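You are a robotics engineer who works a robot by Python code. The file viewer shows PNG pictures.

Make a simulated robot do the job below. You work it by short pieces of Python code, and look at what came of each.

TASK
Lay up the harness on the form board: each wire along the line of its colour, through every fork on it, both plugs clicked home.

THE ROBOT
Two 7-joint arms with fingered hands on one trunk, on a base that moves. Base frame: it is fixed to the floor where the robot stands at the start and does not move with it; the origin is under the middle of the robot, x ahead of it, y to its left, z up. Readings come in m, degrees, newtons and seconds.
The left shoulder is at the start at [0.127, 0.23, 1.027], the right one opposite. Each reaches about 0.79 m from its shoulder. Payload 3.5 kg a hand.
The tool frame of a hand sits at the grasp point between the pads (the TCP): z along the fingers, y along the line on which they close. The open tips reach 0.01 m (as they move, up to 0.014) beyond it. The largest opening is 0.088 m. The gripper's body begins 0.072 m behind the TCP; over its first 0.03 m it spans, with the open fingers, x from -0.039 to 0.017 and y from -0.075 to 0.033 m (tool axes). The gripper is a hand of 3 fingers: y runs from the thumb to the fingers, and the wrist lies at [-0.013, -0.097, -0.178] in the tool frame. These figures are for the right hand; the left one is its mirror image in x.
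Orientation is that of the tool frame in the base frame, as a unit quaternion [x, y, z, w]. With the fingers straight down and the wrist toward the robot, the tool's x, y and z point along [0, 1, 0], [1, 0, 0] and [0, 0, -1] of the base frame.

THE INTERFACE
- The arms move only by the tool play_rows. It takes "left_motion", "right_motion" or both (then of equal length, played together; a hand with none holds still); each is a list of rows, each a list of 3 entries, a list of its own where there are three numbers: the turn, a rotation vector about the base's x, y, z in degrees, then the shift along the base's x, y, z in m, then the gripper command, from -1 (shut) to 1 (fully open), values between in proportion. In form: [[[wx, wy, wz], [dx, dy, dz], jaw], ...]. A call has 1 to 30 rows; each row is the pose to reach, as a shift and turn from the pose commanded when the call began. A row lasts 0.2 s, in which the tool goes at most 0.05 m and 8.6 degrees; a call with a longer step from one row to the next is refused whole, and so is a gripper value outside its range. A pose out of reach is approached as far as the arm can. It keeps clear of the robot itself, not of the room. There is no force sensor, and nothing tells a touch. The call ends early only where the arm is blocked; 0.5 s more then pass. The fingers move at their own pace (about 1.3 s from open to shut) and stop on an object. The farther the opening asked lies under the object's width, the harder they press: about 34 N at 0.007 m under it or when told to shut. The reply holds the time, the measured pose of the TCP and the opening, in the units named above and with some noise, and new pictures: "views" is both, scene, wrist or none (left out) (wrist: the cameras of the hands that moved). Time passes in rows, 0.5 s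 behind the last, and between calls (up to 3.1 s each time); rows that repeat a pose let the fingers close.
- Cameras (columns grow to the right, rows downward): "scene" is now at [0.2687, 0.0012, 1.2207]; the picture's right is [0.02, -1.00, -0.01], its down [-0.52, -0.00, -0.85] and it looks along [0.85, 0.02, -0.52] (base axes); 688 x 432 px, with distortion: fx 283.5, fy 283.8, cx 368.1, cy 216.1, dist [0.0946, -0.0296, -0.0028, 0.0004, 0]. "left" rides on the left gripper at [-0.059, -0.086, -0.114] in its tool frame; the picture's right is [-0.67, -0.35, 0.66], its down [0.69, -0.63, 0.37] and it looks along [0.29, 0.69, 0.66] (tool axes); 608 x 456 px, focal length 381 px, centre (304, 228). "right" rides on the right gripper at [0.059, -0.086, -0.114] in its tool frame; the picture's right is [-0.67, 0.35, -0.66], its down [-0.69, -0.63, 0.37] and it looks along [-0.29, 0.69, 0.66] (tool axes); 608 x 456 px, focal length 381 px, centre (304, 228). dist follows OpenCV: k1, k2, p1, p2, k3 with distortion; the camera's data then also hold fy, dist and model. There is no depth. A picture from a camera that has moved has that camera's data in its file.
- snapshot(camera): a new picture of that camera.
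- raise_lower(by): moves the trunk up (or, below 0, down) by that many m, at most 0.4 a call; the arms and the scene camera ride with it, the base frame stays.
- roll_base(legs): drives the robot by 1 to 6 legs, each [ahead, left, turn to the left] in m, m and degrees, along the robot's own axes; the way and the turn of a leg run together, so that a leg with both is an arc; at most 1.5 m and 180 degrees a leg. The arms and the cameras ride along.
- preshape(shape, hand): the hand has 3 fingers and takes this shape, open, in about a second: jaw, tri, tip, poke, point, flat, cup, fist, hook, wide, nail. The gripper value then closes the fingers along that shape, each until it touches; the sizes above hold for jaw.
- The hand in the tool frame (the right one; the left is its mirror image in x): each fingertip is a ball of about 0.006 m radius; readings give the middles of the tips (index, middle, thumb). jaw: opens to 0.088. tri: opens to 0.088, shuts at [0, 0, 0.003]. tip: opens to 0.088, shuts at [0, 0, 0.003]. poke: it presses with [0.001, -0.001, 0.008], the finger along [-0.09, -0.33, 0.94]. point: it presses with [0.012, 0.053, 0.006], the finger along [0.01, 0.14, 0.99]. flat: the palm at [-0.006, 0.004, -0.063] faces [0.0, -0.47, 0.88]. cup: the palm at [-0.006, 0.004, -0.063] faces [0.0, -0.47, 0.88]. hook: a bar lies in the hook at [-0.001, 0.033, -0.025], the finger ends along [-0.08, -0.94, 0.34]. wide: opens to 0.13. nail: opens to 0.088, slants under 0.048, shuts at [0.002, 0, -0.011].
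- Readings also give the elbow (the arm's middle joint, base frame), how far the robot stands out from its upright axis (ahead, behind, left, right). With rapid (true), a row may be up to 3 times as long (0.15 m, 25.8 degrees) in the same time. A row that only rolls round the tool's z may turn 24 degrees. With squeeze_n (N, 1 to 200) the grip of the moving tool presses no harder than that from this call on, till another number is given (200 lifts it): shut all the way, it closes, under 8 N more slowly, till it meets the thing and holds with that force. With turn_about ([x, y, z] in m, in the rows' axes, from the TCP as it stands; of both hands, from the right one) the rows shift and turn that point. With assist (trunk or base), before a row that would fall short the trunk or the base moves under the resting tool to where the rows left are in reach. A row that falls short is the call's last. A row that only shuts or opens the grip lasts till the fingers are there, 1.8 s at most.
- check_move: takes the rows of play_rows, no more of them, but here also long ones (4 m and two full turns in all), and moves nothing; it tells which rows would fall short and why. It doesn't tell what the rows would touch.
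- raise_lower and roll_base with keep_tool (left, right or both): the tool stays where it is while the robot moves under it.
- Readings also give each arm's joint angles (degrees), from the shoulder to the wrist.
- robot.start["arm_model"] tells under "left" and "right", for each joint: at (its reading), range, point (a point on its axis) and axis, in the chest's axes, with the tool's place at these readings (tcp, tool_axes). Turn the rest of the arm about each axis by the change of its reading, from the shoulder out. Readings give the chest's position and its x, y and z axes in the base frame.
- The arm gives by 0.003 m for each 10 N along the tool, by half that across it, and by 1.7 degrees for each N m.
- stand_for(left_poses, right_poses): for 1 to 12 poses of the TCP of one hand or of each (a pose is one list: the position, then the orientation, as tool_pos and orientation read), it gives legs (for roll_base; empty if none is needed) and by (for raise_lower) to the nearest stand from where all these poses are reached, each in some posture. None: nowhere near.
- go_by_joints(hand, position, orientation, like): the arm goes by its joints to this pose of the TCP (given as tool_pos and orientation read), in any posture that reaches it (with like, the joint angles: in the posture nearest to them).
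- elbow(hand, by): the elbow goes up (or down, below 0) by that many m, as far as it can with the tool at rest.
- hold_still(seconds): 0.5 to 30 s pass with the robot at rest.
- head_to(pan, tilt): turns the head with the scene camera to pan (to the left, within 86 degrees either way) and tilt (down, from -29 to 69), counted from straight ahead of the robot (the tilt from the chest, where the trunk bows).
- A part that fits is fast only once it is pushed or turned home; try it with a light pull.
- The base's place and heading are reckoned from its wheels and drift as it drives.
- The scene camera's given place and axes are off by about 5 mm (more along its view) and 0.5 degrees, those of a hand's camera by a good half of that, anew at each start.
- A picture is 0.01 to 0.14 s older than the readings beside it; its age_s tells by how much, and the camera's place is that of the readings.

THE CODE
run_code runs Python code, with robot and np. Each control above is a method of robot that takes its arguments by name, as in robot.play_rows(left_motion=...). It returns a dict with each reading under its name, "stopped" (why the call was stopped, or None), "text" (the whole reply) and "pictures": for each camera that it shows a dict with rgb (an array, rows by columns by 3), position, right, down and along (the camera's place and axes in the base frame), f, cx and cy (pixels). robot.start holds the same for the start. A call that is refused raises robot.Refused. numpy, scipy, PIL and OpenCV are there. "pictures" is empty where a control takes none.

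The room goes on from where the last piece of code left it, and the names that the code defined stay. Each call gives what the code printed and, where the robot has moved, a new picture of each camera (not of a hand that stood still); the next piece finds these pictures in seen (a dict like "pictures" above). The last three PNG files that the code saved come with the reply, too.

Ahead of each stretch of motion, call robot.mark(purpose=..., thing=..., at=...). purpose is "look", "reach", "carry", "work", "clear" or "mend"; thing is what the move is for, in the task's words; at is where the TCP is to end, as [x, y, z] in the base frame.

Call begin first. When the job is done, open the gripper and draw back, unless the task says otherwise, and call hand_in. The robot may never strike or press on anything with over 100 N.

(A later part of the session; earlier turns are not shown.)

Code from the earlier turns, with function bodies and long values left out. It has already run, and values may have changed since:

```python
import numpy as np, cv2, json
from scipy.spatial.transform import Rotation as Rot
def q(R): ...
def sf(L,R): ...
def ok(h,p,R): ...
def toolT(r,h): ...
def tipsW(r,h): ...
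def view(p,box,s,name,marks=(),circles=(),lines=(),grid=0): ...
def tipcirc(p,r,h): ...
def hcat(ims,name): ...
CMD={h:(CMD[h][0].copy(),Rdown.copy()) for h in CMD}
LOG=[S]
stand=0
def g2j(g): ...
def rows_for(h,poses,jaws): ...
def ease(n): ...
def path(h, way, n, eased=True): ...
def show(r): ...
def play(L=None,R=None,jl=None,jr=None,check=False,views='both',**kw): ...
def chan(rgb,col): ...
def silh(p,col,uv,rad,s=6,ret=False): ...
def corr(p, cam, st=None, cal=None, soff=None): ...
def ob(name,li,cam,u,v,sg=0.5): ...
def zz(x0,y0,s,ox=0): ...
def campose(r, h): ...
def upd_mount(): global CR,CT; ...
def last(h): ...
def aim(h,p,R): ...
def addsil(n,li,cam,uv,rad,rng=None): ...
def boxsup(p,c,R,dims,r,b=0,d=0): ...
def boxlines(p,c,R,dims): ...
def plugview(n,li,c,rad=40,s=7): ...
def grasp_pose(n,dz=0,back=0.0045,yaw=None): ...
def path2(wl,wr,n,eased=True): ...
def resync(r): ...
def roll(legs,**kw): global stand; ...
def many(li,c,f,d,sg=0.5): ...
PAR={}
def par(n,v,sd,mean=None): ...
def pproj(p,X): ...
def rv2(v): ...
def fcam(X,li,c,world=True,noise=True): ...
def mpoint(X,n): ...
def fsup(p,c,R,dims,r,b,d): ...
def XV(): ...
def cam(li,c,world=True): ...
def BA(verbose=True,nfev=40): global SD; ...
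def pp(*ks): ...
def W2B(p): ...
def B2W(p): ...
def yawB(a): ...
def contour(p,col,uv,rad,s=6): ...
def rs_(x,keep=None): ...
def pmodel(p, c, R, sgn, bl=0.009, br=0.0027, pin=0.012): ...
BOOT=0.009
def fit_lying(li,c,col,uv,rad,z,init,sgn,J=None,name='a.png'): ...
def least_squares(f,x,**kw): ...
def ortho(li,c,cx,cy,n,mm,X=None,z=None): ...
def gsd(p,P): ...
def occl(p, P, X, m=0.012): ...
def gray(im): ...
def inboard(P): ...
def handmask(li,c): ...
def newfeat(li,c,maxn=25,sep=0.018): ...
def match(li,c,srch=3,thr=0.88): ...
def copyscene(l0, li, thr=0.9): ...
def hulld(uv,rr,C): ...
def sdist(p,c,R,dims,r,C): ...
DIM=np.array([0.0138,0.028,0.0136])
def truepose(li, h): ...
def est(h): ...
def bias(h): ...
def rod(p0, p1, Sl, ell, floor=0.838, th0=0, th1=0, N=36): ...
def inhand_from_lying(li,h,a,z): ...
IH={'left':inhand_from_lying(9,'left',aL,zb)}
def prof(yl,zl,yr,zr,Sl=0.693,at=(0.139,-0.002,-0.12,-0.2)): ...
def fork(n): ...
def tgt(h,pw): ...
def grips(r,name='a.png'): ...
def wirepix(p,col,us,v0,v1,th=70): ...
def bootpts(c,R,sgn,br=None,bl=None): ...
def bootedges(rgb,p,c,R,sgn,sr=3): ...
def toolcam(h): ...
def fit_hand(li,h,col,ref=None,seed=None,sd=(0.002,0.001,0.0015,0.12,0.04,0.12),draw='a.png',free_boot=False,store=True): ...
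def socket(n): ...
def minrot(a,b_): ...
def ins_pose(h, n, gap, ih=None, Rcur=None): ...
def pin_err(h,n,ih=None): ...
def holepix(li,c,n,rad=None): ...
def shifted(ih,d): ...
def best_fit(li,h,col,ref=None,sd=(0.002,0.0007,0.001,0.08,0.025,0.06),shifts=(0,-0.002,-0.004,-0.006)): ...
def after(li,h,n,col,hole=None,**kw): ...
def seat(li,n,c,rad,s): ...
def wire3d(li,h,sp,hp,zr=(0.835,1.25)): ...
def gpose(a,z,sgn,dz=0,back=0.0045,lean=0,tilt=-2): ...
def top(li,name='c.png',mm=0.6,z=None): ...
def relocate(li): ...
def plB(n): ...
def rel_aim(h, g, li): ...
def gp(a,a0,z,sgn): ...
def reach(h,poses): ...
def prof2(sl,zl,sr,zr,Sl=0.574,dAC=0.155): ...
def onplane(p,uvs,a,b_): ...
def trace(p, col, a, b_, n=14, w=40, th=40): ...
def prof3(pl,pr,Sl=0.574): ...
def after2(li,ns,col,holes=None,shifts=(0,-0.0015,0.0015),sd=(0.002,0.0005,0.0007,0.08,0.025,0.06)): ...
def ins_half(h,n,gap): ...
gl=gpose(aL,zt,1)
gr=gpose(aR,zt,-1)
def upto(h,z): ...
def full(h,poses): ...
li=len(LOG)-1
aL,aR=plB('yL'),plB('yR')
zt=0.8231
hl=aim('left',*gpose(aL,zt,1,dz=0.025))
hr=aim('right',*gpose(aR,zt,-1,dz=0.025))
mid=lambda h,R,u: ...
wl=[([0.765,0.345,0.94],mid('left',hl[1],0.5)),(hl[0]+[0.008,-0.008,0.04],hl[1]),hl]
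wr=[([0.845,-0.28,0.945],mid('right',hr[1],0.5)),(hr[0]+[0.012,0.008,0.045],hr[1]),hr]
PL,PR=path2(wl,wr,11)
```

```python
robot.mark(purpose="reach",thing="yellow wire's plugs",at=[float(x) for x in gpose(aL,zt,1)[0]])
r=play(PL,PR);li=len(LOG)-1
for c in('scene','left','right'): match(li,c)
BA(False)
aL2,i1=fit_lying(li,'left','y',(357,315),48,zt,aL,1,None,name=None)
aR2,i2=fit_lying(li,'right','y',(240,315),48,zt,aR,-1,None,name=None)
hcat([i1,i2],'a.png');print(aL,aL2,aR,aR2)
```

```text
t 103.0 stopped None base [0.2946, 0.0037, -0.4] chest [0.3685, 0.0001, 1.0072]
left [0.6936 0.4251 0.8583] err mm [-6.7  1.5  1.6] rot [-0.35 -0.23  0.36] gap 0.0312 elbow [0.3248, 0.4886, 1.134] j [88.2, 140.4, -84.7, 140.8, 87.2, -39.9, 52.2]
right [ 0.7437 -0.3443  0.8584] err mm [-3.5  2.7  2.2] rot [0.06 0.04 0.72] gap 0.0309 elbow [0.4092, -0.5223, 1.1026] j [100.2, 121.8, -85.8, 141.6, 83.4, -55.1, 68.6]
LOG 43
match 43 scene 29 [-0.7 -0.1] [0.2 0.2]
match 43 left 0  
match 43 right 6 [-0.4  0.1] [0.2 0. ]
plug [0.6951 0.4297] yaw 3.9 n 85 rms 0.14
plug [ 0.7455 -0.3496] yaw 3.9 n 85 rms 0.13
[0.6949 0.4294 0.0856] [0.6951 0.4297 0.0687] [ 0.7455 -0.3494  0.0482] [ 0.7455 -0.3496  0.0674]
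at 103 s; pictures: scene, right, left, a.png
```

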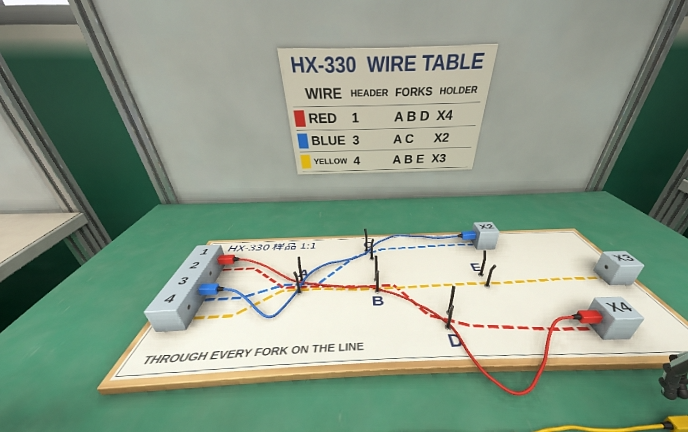

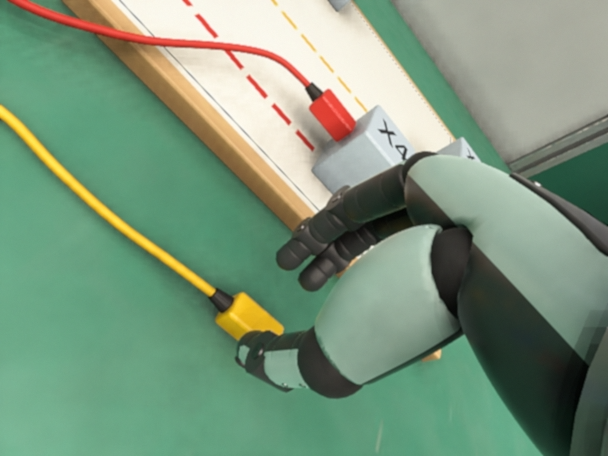

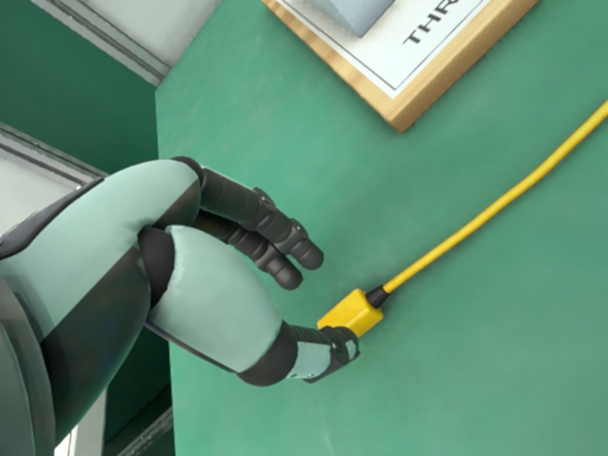

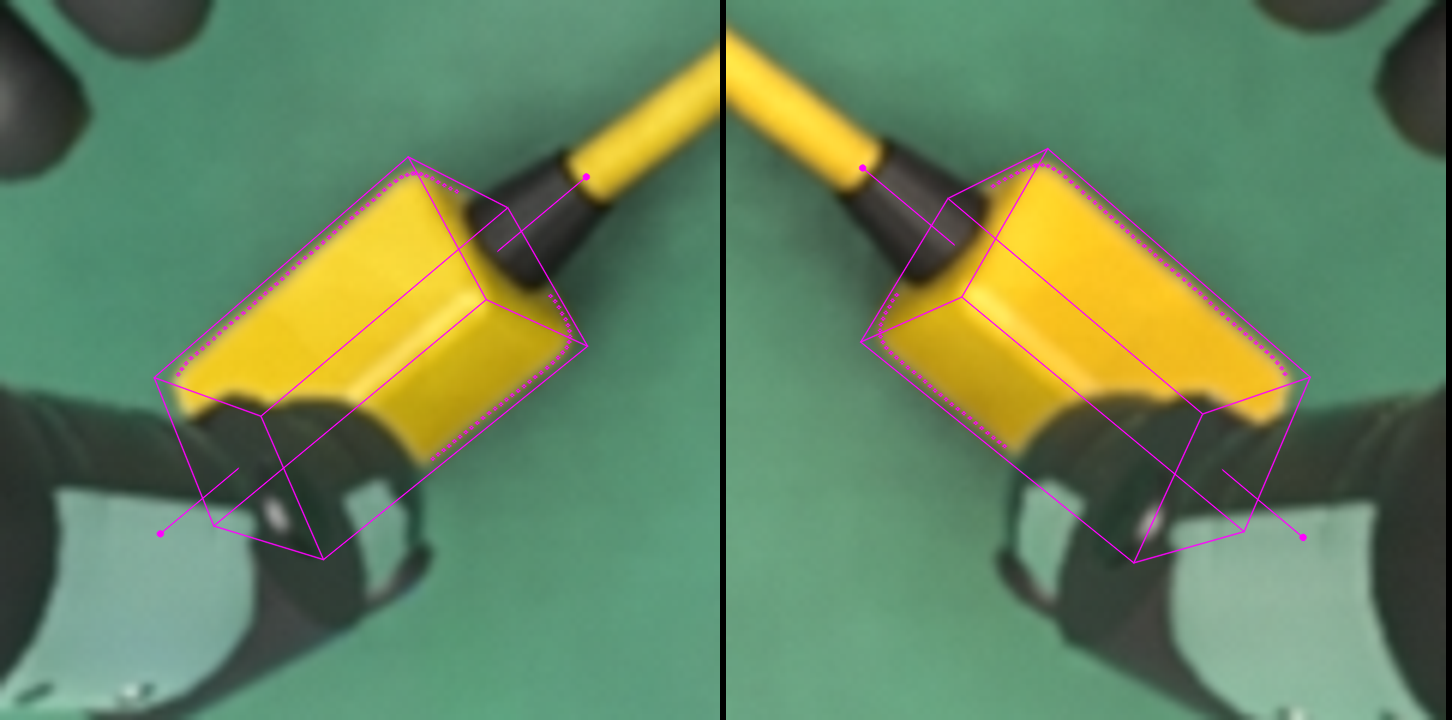

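```python
a0=np.array([0,0,np.radians(3.4)])
gL=rel_aim('left',gp(aL2,a0,zt,1),li);gR=rel_aim('right',gp(aR2,a0,zt,-1),li)
PL,PR=path2([(gL[0]+[0,0,0.012],gL[1]),gL],[(gR[0]+[0,0,0.012],gR[1]),gR],4)
PL+= [gL,gL];PR+=[gR,gR];jj=[g2j(0.03)]*5+[-1]
c=play(PL,PR,jj,jj,check=True)
if c['text'].startswith('every row'):
    r=play(PL,PR,jj,jj,squeeze_n=9);li=len(LOG)-1
    for c in('scene','left','right'): match(li,c)
    BA(False)
    aL3,i1=fit_lying(li,'left','y',(322,295),48,zt,aL2,1,None,name=None)
    aR3,i2=fit_lying(li,'right','y',(278,295),48,zt,aR2,-1,None,name=None)
    hcat([i1,i2],'a.png');print(aL2,aL3,aR2,aR3)
    for h in('left','right'): print(r[h+'_fingertips'])
```

```text
left step [  2.   -0.5 -25.7]
right step [  2.7  -0.4 -25.9]
every row is in reach
left fingertips at the last pose, as now bent (base frame): [[0.716, 0.421, 0.829], [0.716, 0.435, 0.83], [0.673, 0.423, 0.829]]
right fingertips at the last pose, as now bent (base frame): [[0.767, -0.338, 0.829], [0.768, -0.352, 0.83], [0.724, -0.346, 0.83]]
t 105.9 stopped None base [0.2946, 0.0037, -0.4] chest [0.3686, 0.0001, 1.0072]
left [0.6954 0.4243 0.8313] err mm [-7.   1.2  0.3] rot [-0.2  -0.2   0.03] gap 0.0112 elbow [0.3382, 0.494, 1.1284] j [87.2, 137.6, -89.5, 140.5, 77.9, -35.9, 54.9]
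right [ 0.7469 -0.3447  0.833 ] err mm [-2.9  2.7  2.7] rot [-0.07  0.05  0.74] gap 0.01 elbow [0.4177, -0.5212, 1.1009] j [97.0, 119.8, -88.9, 141.1, 75.1, -50.7, 70.7]
LOG 44
match 44 scene 30 [-0.5 -0.1] [0.2 0.2]
match 44 left 0  
match 44 right 4 [ 0.4 -0.8] [0.2 0.1]
plug [0.6915 0.4282] yaw 5.7 n 56 rms 0.19
plug [ 0.7439 -0.3496] yaw 3.1 n 63 rms 0.15
[0.6951 0.4297 0.0687] [0.6915 0.4282 0.0988] [ 0.7455 -0.3496  0.0674] [ 0.7439 -0.3496  0.0546]
[[-0.0049, 0.0086, 0.0036], [0.0094, 0.0092, 0.0032], [0.0001, -0.0139, 0.0024]]
[[0.0042, 0.0082, 0.0029], [-0.0089, 0.0088, 0.0029], [0.0001, -0.0149, 0.0013]]
at 106 s; pictures: scene, right, left, a.png
```

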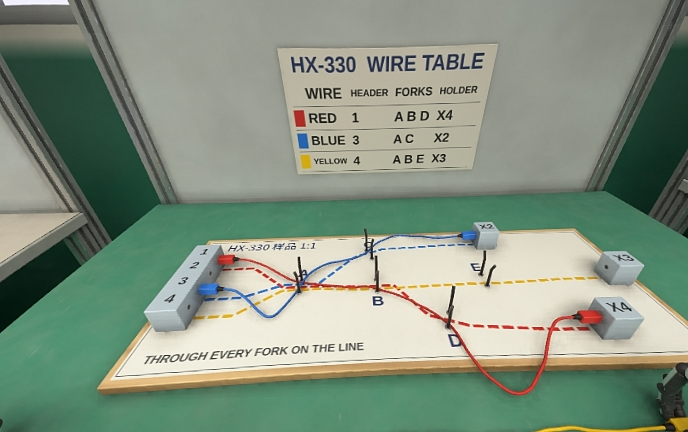

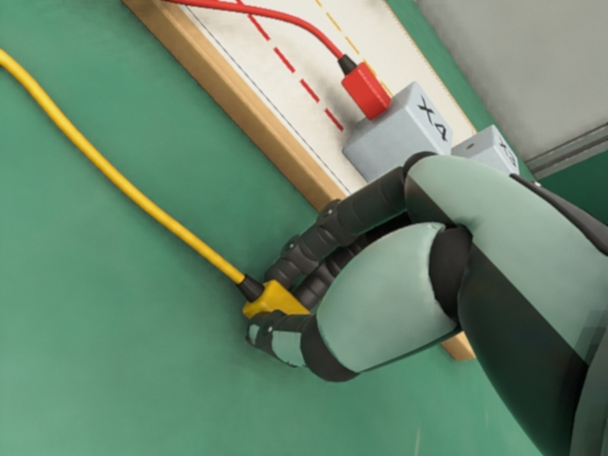

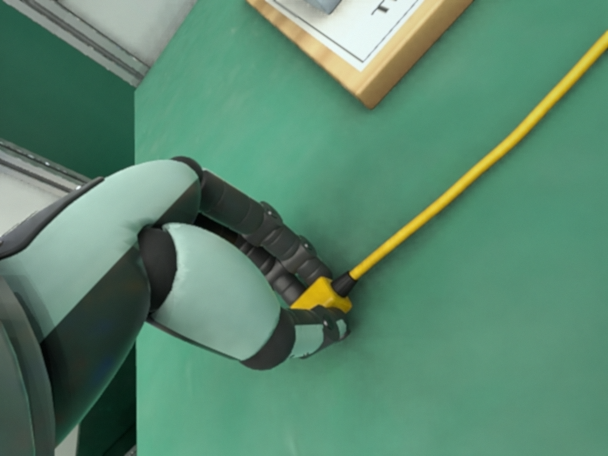

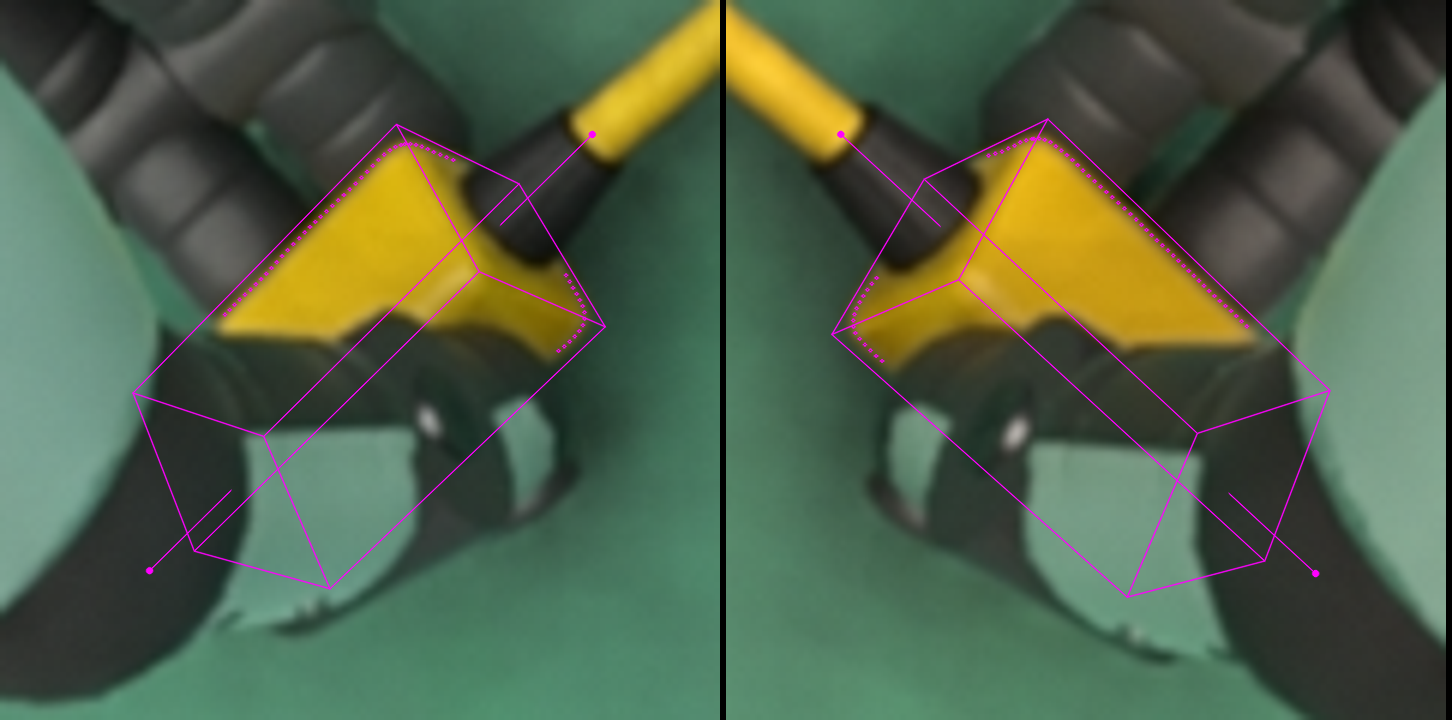

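```python
print('blue IH',{h:(IH[h][0],IH[h][1][:,1]) for h in IH})
IHB=dict(IH)
IH['left']=inhand_from_lying(li,'left',aL3,zt);IH['right']=inhand_from_lying(li,'right',aR3,zt)
for h in IH: print(h,IH[h][0],IH[h][1][:,1],IH[h][1][:,2],truepose(li,h)[0],toolT(r,h)[0])
FK={n:W2B(np.r_[fork(n),0.8364]) for n in 'ABCDE'};print(FK)
for n in('H4','X3','H3'): print(n,socket(n))
X=XV()
for n in 'ABE':
    print(n,[ (k,np.round(X[k],4)) for k in X if k.startswith('p'+n)])
```

```text
blue IH {'left': (array([ 0.0041, -0.0009,  0.0045]), array([ 0.999 , -0.009 , -0.0438])), 'right': (array([-0.0051, -0.001 ,  0.0038]), array([ 0.9958, -0.036 ,  0.082 ]))}
left [ 0.0043 -0.0036  0.0024] [ 0.9994 -0.0409  0.0008] [ 0.0025  0.0352 -0.9993] [0.6953 0.4241 0.8324] [0.6954 0.4243 0.8313]
right [-0.0038 -0.0038  0.0024] [ 0.9999  0.0082 -0.0014] [-0.0015  0.0342 -0.9994] [ 0.7473 -0.3455  0.8324] [ 0.7469 -0.3447  0.833 ]
{'A': array([0.9471, 0.139 , 0.8364]), 'B': array([ 0.9506, -0.0008,  0.8364]), 'C': array([1.039 , 0.0143, 0.8364]), 'D': array([ 0.8771, -0.1148,  0.8364]), 'E': array([ 0.9672, -0.1999,  0.8364])}
H4 (array([0.8818, 0.2954, 0.8613]), array([-0.0577,  0.9983,  0.    ]))
X3 (array([ 0.9798, -0.41  ,  0.8613]), array([ 0.055 , -0.9985,  0.    ]))
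H3 (array([0.9197, 0.2976, 0.8613]), array([-0.0577,  0.9983,  0.    ]))
A [('pAn', array([0.9303, 0.1382])), ('pAft', array([0.9641, 0.1401])), ('pAf', array([0.9594, 0.1401])), ('pAnt', array([0.9235, 0.1376]))]
B [('pBn', array([ 0.9337, -0.0018])), ('pBft', array([0.9677, 0.0003])), ('pBnt', array([ 0.9275, -0.002 ]))]
E [('pEn', array([ 0.9509, -0.2012])), ('pEf', array([ 0.9799, -0.1991])), ('pEnt', array([ 0.9444, -0.2013])), ('pEft', array([ 0.9849, -0.1986]))]
at 106 s; pictures: none, as the robot has not moved
```

```python
for Sl in(0.735,0.745,0.76):
    for z in(1.02,1.0,0.95,0.925): prof(0.315,z,-0.435,z,Sl=Sl)
    print()
xl=lambda y:0.9535-0.06*y
Rl=aim('left',[0,0,0],gpose([0,0,np.radians(3.4)],zt,1)[1])[1];Rr=aim('right',[0,0,0],gpose([0,0,np.radians(3.4)],zt,-1)[1])[1]
A=lambda h,p:aim(h,p,np.eye(3))[0]
cl,cr=est('left')[0],est('right')[0]
wl=[(A('left',cl+[0,-0.006,0.04]),None),(A('left',[0.705,0.395,0.95]),None),(A('left',[0.765,0.36,1.025]),Rl),(A('left',[0.87,0.325,1.03]),Rl),(A('left',[xl(0.315)+0.003,0.315,1.02]),Rl)]
wr=[(A('right',cr+[0,0.003,0.04]),None),(A('right',[0.753,-0.355,0.95]),None),(A('right',[0.812,-0.39,1.025]),Rr),(A('right',[0.915,-0.425,1.03]),Rr),(A('right',[xl(-0.435)+0.003,-0.435,1.02]),Rr)]
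PL,PR=path2(wl,wr,20)
for a,b in zip(PL,PR): print(np.round(a[0],3),np.round(b[0],3),round(np.linalg.norm(a[0]+bias('left')[0]-b[0]-bias('right')[0]),3))
c=play(PL,PR,check=True)
```

```text
(0.315, 1.02, -0.435, 1.02) min z 0.936 at y -0.060 z at A,B,D,E [0.962 0.938 0.938 0.949]
(0.315, 1.0, -0.435, 1.0) min z 0.916 at y -0.060 z at A,B,D,E [0.942 0.918 0.918 0.929]
(0.315, 0.95, -0.435, 0.95) min z 0.866 at y -0.060 z at A,B,D,E [0.892 0.868 0.868 0.879]
(0.315, 0.925, -0.435, 0.925) min z 0.841 at y -0.060 z at A,B,D,E [0.867 0.843 0.843 0.854]

(0.315, 1.02, -0.435, 1.02) min z 0.920 at y -0.060 z at A,B,D,E [0.95  0.922 0.922 0.935]
(0.315, 1.0, -0.435, 1.0) min z 0.900 at y -0.060 z at A,B,D,E [0.93  0.902 0.902 0.915]
(0.315, 0.95, -0.435, 0.95) min z 0.850 at y -0.060 z at A,B,D,E [0.88  0.852 0.852 0.865]
(0.315, 0.925, -0.435, 0.925) min z 0.838 at y -0.122 z at A,B,D,E [0.851 0.838 0.838 0.84 ]

(0.315, 1.02, -0.435, 1.02) min z 0.899 at y -0.060 z at A,B,D,E [0.936 0.902 0.902 0.917]
(0.315, 1.0, -0.435, 1.0) min z 0.879 at y -0.060 z at A,B,D,E [0.916 0.882 0.882 0.897]
(0.315, 0.95, -0.435, 0.95) min z 0.838 at y -0.039 z at A,B,D,E [0.863 0.838 0.838 0.847]
(0.315, 0.925, -0.435, 0.925) min z 0.838 at y 0.109 z at A,B,D,E [0.839 0.838 0.838 0.838]

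[0.702 0.422 0.843] [ 0.75  -0.346  0.842] 0.769
[0.702 0.42  0.857] [ 0.75  -0.345  0.856] 0.765
[0.702 0.417 0.873] [ 0.75  -0.344  0.872] 0.762
[0.703 0.412 0.892] [ 0.75  -0.346  0.891] 0.759
[0.705 0.407 0.912] [ 0.751 -0.349  0.911] 0.756
[0.709 0.4   0.933] [ 0.753 -0.353  0.932] 0.753
[0.713 0.392 0.954] [ 0.756 -0.358  0.952] 0.751
[0.723 0.384 0.976] [ 0.765 -0.365  0.975] 0.75
[0.737 0.375 0.999] [ 0.78  -0.374  0.998] 0.75
[0.755 0.367 1.017] [ 0.798 -0.384  1.016] 0.751
[0.774 0.358 1.024] [ 0.817 -0.393  1.023] 0.751
[0.795 0.349 1.026] [ 0.837 -0.402  1.025] 0.751
[0.818 0.341 1.028] [ 0.859 -0.41   1.026] 0.751
[0.842 0.333 1.029] [ 0.883 -0.418  1.027] 0.751
[0.864 0.327 1.029] [ 0.905 -0.424  1.028] 0.751
[0.884 0.322 1.029] [ 0.925 -0.428  1.028] 0.751
[0.903 0.319 1.027] [ 0.943 -0.432  1.026] 0.751
[0.919 0.317 1.025] [ 0.959 -0.434  1.023] 0.751
[0.933 0.315 1.022] [ 0.974 -0.436  1.02 ] 0.751
[0.945 0.314 1.019] [ 0.985 -0.437  1.018] 0.751
every row is in reach
left fingertips at the last pose, as now bent (base frame): [[0.947, 0.311, 1.017], [0.946, 0.325, 1.017], [0.924, 0.314, 1.017]]
right fingertips at the last pose, as now bent (base frame): [[0.989, -0.428, 1.017], [0.991, -0.442, 1.017], [0.968, -0.435, 1.017]]
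at 106 s; pictures: scene
```

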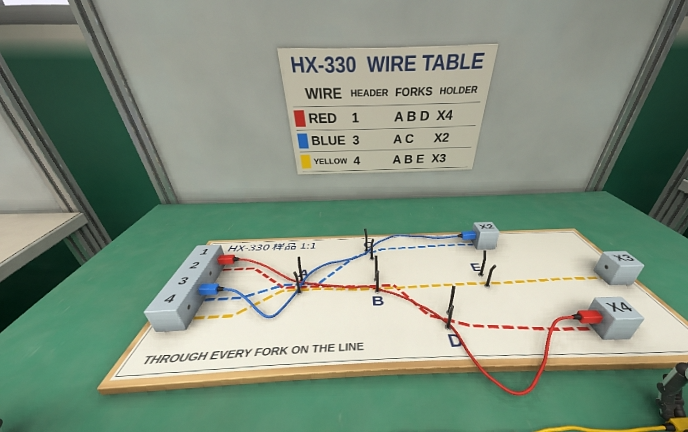

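```python
robot.mark(purpose="carry",thing="yellow wire, over forks A, B and E",at=[0.935,0.315,1.02])
r=play(PL,PR);li=len(LOG)-1
for c in('scene','left','right'): match(li,c)
BA(False)
for h in('left','right'): print(est(h)[0],r[h+'_fingertips'])
grips(r,'a.png')
```

```text
t 111.1 stopped None base [0.2946, 0.0037, -0.4] chest [0.3694, -0.0002, 1.0092]
left [0.9376 0.3159 1.0189] err mm [-7.   2.  -0.3] rot [0.02 0.19 0.36] gap 0.0111 elbow [0.6206, 0.4573, 1.0583] j [94.5, 76.5, -39.8, 91.4, 106.2, -107.9, 72.4]
right [ 0.9836 -0.4338  1.0209] err mm [-1.5  3.2  3. ] rot [-0.17  0.09  0.94] gap 0.0102 elbow [0.6035, -0.4588, 1.1005] j [111.8, 81.8, -71.1, 62.9, 118.8, -82.6, 28.2]
LOG 45
match 45 scene 29 [-0.5  0. ] [0.2 0.2]
match 45 left 5 [-0.7 -0.7] [0.1 0. ]
match 45 right 2 [0.8 0.9] [0. 0.]
[0.9383 0.3153 1.02  ] [[-0.0043, 0.0091, 0.0034], [0.0094, 0.0087, 0.0036], [0.0001, -0.0139, 0.0024]]
[ 0.9836 -0.4345  1.0186] [[0.0067, 0.0081, 0.0027], [-0.0096, 0.0088, 0.0026], [0.0001, -0.0149, 0.0013]]
[[-0.0043, 0.0091, 0.0034], [0.0094, 0.0087, 0.0036], [0.0001, -0.0139, 0.0024]]
[[0.0067, 0.0081, 0.0027], [-0.0096, 0.0088, 0.0026], [0.0001, -0.0149, 0.0013]]
at 111 s; pictures: scene, right, left, a.png
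```

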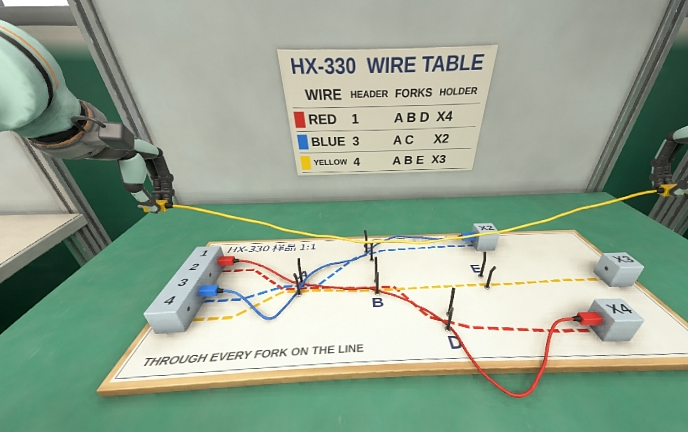

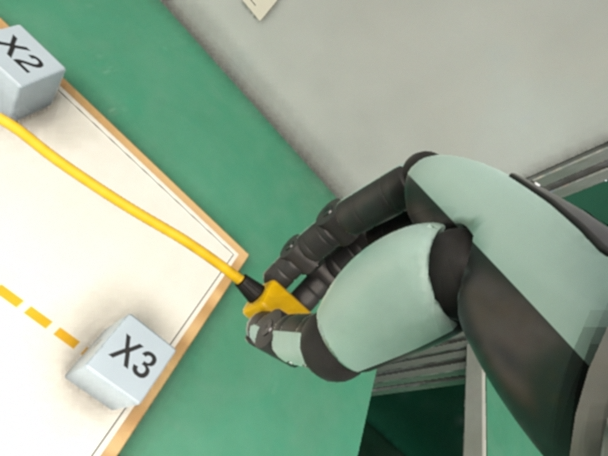

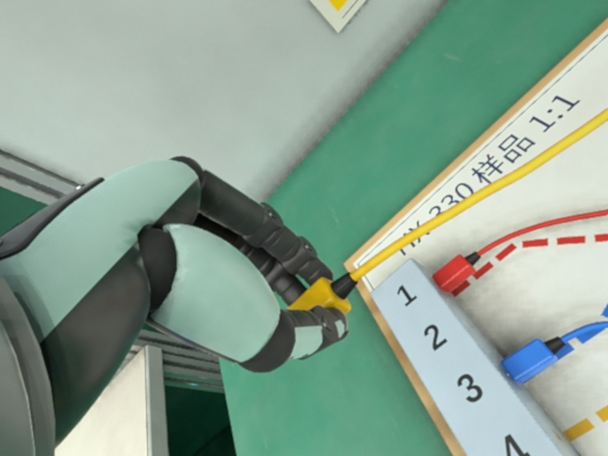

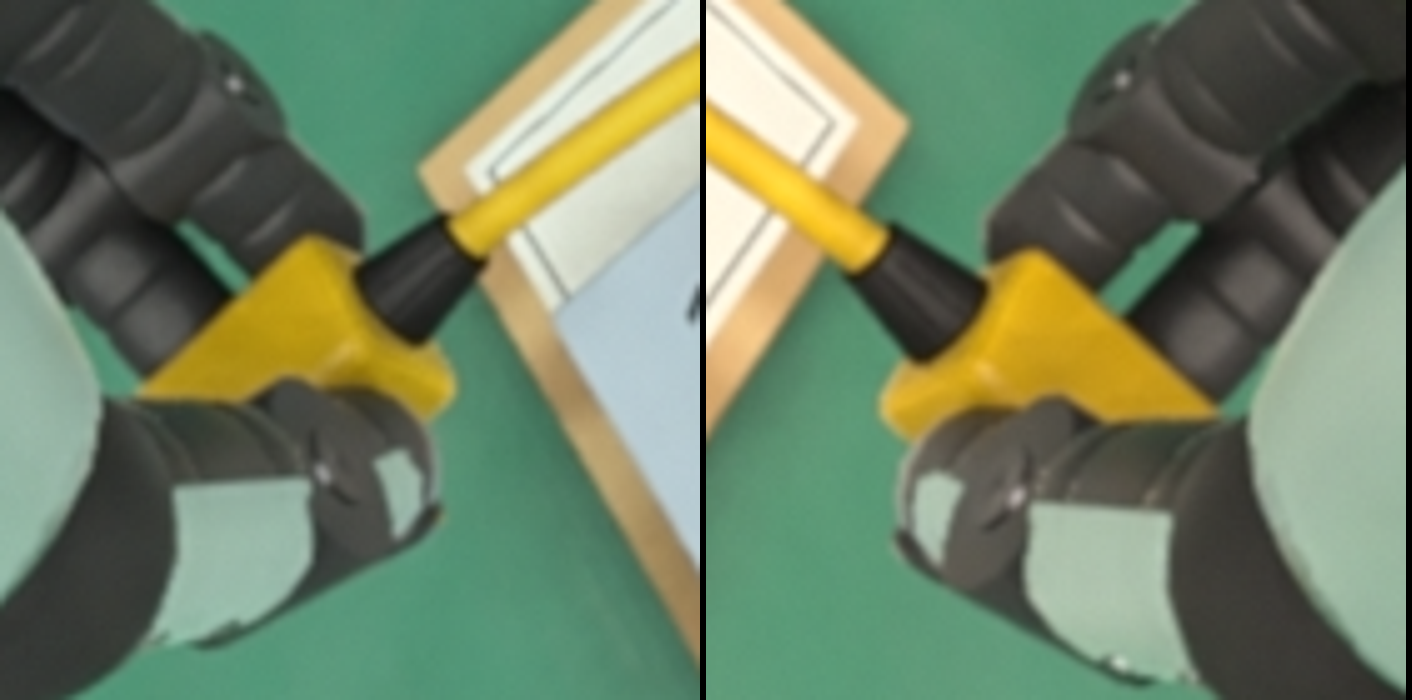

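```python
def boot(h):
    sgn=1 if h=='left' else -1;t,R=est(h);c,Rp=IH[h];return t+R@(c-sgn*Rp[:,1]*(DIM[1]/2+BOOT))
bl,br=boot('left'),boot('right');print(bl,br)
ps=cam(li,'scene',False)
uv=np.vstack([trace(ps,'y',(180,208),(330,235),8,10),trace(ps,'y',(345,240),(460,240),6,8),trace(ps,'y',(500,230),(645,192),7,10)])
Q=onplane(ps,uv,bl[:2],br[:2]);print(np.round(Q,3))
for n in 'ABE': print(n,FK[n][0],'wire x',np.interp(-FK[n][1],[-bl[1],-br[1]],[bl[0],br[0]]))
print('len',np.linalg.norm(np.diff(np.vstack([bl,Q,br]),axis=0),axis=1).sum())
hp=trace(cam(li,'left',False),'y',(362,268),(604,115),8,25);print(np.round(wire3d(li,'left',uv[:4],hp,zr=(0.9,1.25)),3))
hp=trace(cam(li,'right',False),'y',(235,272),(4,122),8,25);print(np.round(wire3d(li,'right',uv[-5:],hp,zr=(0.9,1.25)),3))
view(ps,(130,150,688,350),2.5,'b.png',marks=[tuple(x) for x in uv]);
```

```text
[0.937  0.2965 1.0175] [ 0.9789 -0.4156  1.016 ]
[[ 0.938  0.287  1.015]
 [ 0.939  0.26   1.007]
 [ 0.941  0.232  0.998]
 [ 0.942  0.203  0.989]
 [ 0.944  0.173  0.98 ]
 [ 0.946  0.143  0.966]
 [ 0.948  0.111  0.957]
 [ 0.95   0.076  0.95 ]
 [ 0.951  0.051  0.945]
 [ 0.954  0.013  0.937]
 [ 0.956 -0.025  0.937]
 [ 0.958 -0.065  0.933]
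 [ 0.961 -0.103  0.934]
 [ 0.963 -0.141  0.941]
 [ 0.967 -0.206  0.949]
 [ 0.969 -0.242  0.96 ]
 [ 0.971 -0.277  0.971]
 [ 0.973 -0.308  0.985]
 [ 0.975 -0.34   0.994]
 [ 0.976 -0.372  1.004]
 [ 0.978 -0.402  1.013]]
A 0.947127964094082 wire x 0.9462486149729896
B 0.9505672302627992 wire x 0.9544865208065549
E 0.9671850711905243 wire x 0.9662262238900349
len 0.7373723459464644
[[0.934 0.287 1.015 0.222]
 [0.936 0.26  1.007 0.095]
 [0.937 0.232 0.998 0.162]
 [0.94  0.204 0.988 0.381]]
[[ 0.999 -0.298  0.951 12.819]
 [ 0.978 -0.314  0.98   3.203]
 [ 0.973 -0.341  0.994  0.285]
 [ 0.973 -0.371  1.004  0.227]
 [ 0.976 -0.402  1.013  0.217]]
at 111 s; pictures: b.png
```

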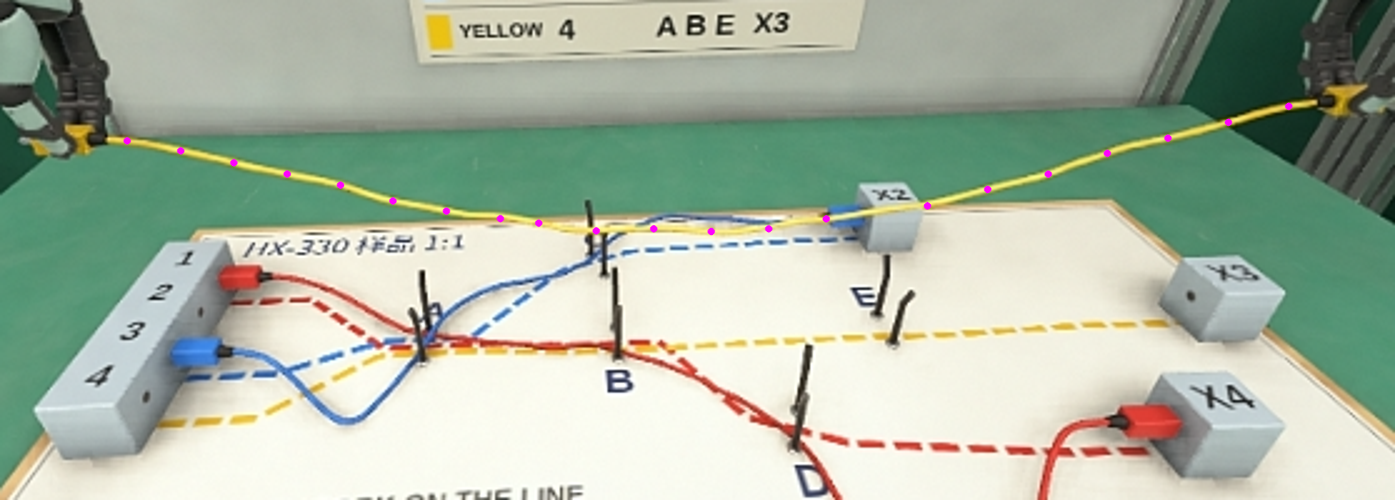

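```python
robot.mark(purpose="carry",thing="yellow wire, down into forks A, B and E",at=[0.938,0.303,0.915])
wl=[(A('left',[0.938,0.313,0.965]),None),(A('left',[0.938,0.303,0.915]),None)]
wr=[(A('right',[0.9835,-0.433,0.965]),None),(A('right',[0.983,-0.425,0.915]),None)]
PL,PR=path2(wl,wr,9)
r=play(PL,PR);li=len(LOG)-1
for c in('scene','left','right'): match(li,c)
BA(False)
ps=cam(li,'scene',False);view(ps,(130,200,688,380),2.8,'b.png');
hcat([view(ps,(270,245,330,305),9,None),view(ps,(348,245,408,305),9,None),view(ps,(455,240,515,300),9,None)],'a.png')
```

```text
t 113.4 stopped None base [0.2946, 0.0037, -0.4] chest [0.3681, -0.0001, 1.0098]
left [0.9378 0.3028 0.9129] err mm [-6.5  1.2 -1.2] rot [0.02 0.19 0.36] gap 0.0111 elbow [0.6094, 0.4743, 1.0133] j [79.9, 76.4, -40.4, 100.7, 92.9, -93.9, 74.1]
right [ 0.9804 -0.4234  0.9157] err mm [-4.1  4.1  1.4] rot [-0.17  0.09  0.94] gap 0.0102 elbow [0.5903, -0.4849, 1.0696] j [99.0, 85.0, -73.3, 75.4, 110.3, -64.4, 29.5]
LOG 46
match 46 scene 26 [-0.4  0. ] [0.3 0.2]
match 46 left 9 [ 1.  -0.3] [0.2 0.2]
match 46 right 3 [-0.9 -0.6] [0. 0.]
at 113 s; pictures: scene, right, left, b.png, a.png
```

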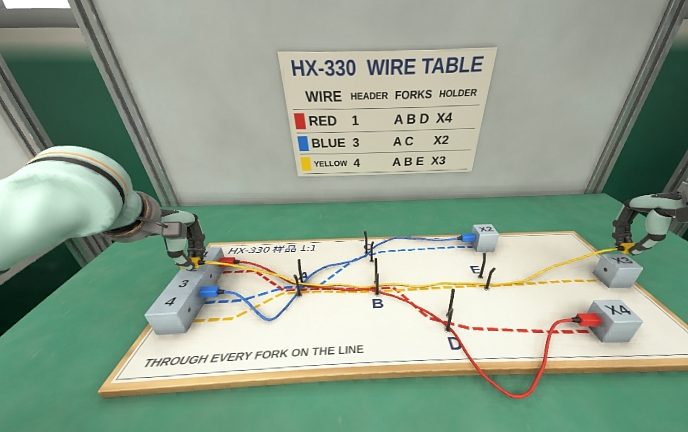

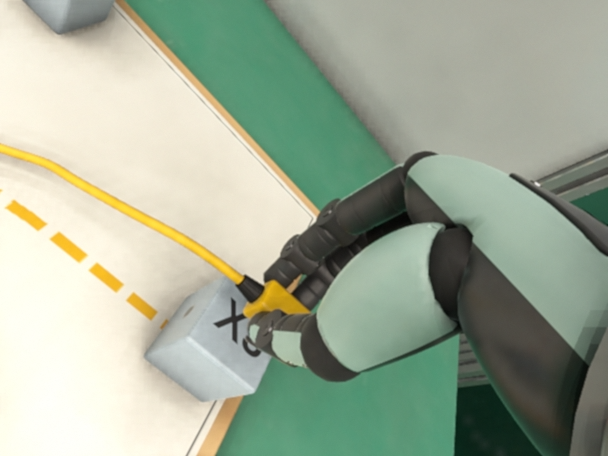

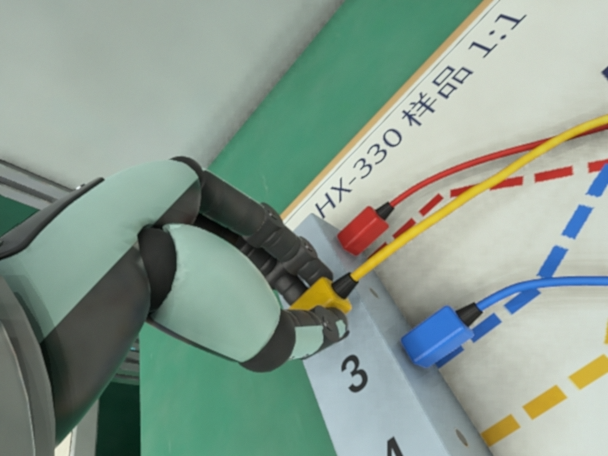

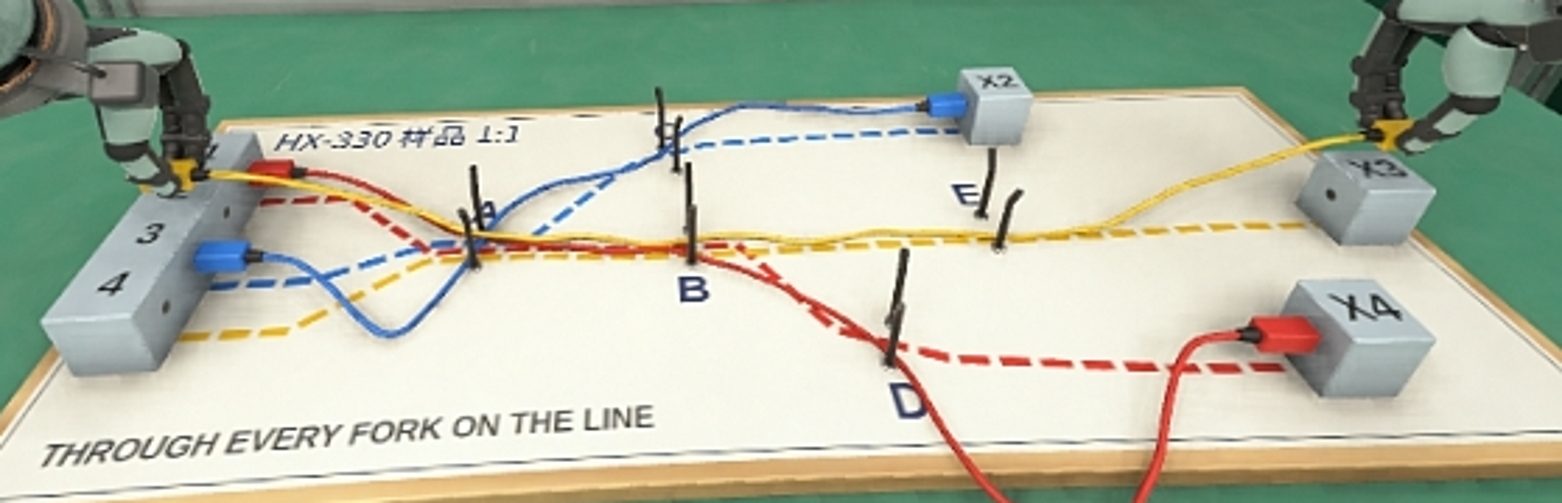

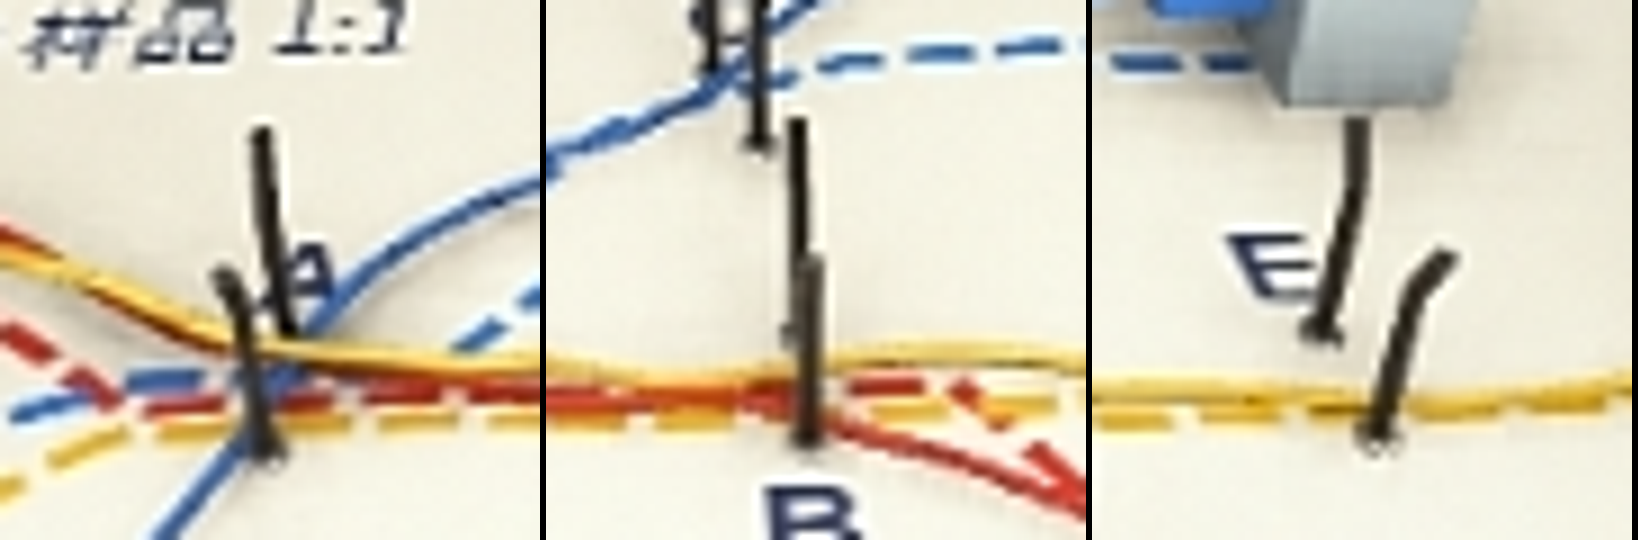

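```python
NS={'left':'H4','right':'X3'}
gL=aim('left',*ins_pose('left','H4',0.008));gR=aim('right',*ins_pose('right','X3',0.008))
print(ins_pose('left','H4',0.008)[0],ins_pose('right','X3',0.008)[0])
wl=[(gL[0]+[0.022,0.020,0.047],gL[1]),(gL[0]+[0.001,0.000,0.028],gL[1]),(gL[0]+[0,-0.001,0.010],gL[1]),gL]
wr=[(gR[0]+[0.002,-0.022,0.047],gR[1]),(gR[0]+[0.001,0.000,0.028],gR[1]),(gR[0]+[0,0.001,0.010],gR[1]),gR]
PL,PR=path2(wl,wr,10)
for a,b in zip(PL,PR): print(np.round(a[0]+bias('left')[0],3),np.round(b[0]+bias('right')[0],3))
c=play(PL,PR,check=True)
if c['text'].startswith('every row'):
    robot.mark(purpose="carry",thing="yellow plugs, to header port 4 and holder X3",at=[float(x) for x in ins_pose('left','H4',0.008)[0]])
    r=play(PL,PR);li=len(LOG)-1
    oo=after2(li,NS,'y',None)
```

```text
[0.8872 0.2602 0.8639] [ 0.9814 -0.3751  0.8639]
[0.933 0.299 0.915] [ 0.982 -0.42   0.915]
[0.926 0.293 0.915] [ 0.982 -0.413  0.914]
[0.917 0.287 0.913] [ 0.983 -0.405  0.913]
[0.909 0.28  0.911] [ 0.983 -0.397  0.911]
[0.9   0.271 0.906] [ 0.983 -0.387  0.906]
[0.891 0.263 0.899] [ 0.983 -0.378  0.899]
[0.888 0.26  0.89 ] [ 0.982 -0.375  0.89 ]
[0.887 0.259 0.879] [ 0.982 -0.374  0.879]
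[0.887 0.259 0.87 ] [ 0.981 -0.374  0.87 ]
[0.887 0.26  0.864] [ 0.981 -0.375  0.864]
every row is in reach
left fingertips at the last pose, as now bent (base frame): [[0.895, 0.256, 0.86], [0.895, 0.269, 0.86], [0.873, 0.26, 0.861]]
right fingertips at the last pose, as now bent (base frame): [[0.989, -0.368, 0.862], [0.991, -0.384, 0.862], [0.967, -0.376, 0.863]]
t 115.8 stopped None base [0.2946, 0.0037, -0.4] chest [0.3677, -0.0014, 1.0088]
left [0.8856 0.2607 0.8632] err mm [-7.6  1.9  0.9] rot [-0.13  0.11  0.24] gap 0.011 elbow [0.5944, 0.4876, 1.0027] j [73.2, 78.6, -42.0, 116.7, 86.9, -91.2, 84.8]
right [ 0.9809 -0.3752  0.8643] err mm [-4.   2.5  1.2] rot [0.02 0.09 0.9 ] gap 0.0102 elbow [0.6007, -0.4775, 1.0594] j [98.1, 82.7, -78.6, 83.6, 99.9, -57.0, 40.6]
LOG 47
left [[-0.0043, 0.0091, 0.0034], [0.0095, 0.009, 0.0028], [0.0001, -0.0139, 0.0024]]
match 47 left 10 [-2.8 -0.5] [0.6 0.3]
right [[0.0067, 0.0081, 0.0027], [-0.0096, 0.0088, 0.0026], [0.0001, -0.0149, 0.0013]]
match 47 right 4 [ 1.7 -0.8] [0.1 0. ]
match 47 scene 23 [-0.3  0.1] [0.2 0.3]
left shift mm [-0.8  0.6  0.9] roll,yaw,pitch [-0.4  0.   2.9] [] n 62 60 rms 0.35 
 centre [ 0.005  -0.0031  0.0033] axis [ 0.9982 -0.0409 -0.0489] pin tip [ 0.0279 -0.004   0.0022] sd [0.2 0.5 0.7] fingers mid y -0.0024
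pin tip: depth -6.9 far 0.1 up 0.5 mm; axis far 0.0 up 2.7 deg
if unmoved in hand: pin tip: depth -7.5 far -0.5 up 0.2 mm; axis far 0.1 up -0.1 deg
[0.8866 0.2607 0.864 ] [0.8856 0.2607 0.8632] bias [-0.0066  0.0019  0.0017] sd [0.0003 0.0003 0.0003]
right shift mm [-0.4  0.7  0.8] roll,yaw,pitch [-1.5  0.6 -2.8] [] n 63 62 rms 0.33 
 centre [-0.0043 -0.0031  0.0032] axis [-0.9986 -0.0202 -0.0472] pin tip [-0.0273 -0.0036  0.0021] sd [0.2 0.5 0.7] fingers mid y -0.0032
pin tip: depth -6.8 far 0.7 up -0.2 mm; axis far -0.9 up 2.6 deg
if unmoved in hand: pin tip: depth -7.2 far 0.3 up -0.6 mm; axis far -0.1 up -0.2 deg
[ 0.982  -0.3758  0.8633] [ 0.9809 -0.3752  0.8643] bias [-0.003   0.0018  0.0003] sd [0.0003 0.0003 0.0004]
at 116 s; pictures: scene, right, left, a.png, b.png
```

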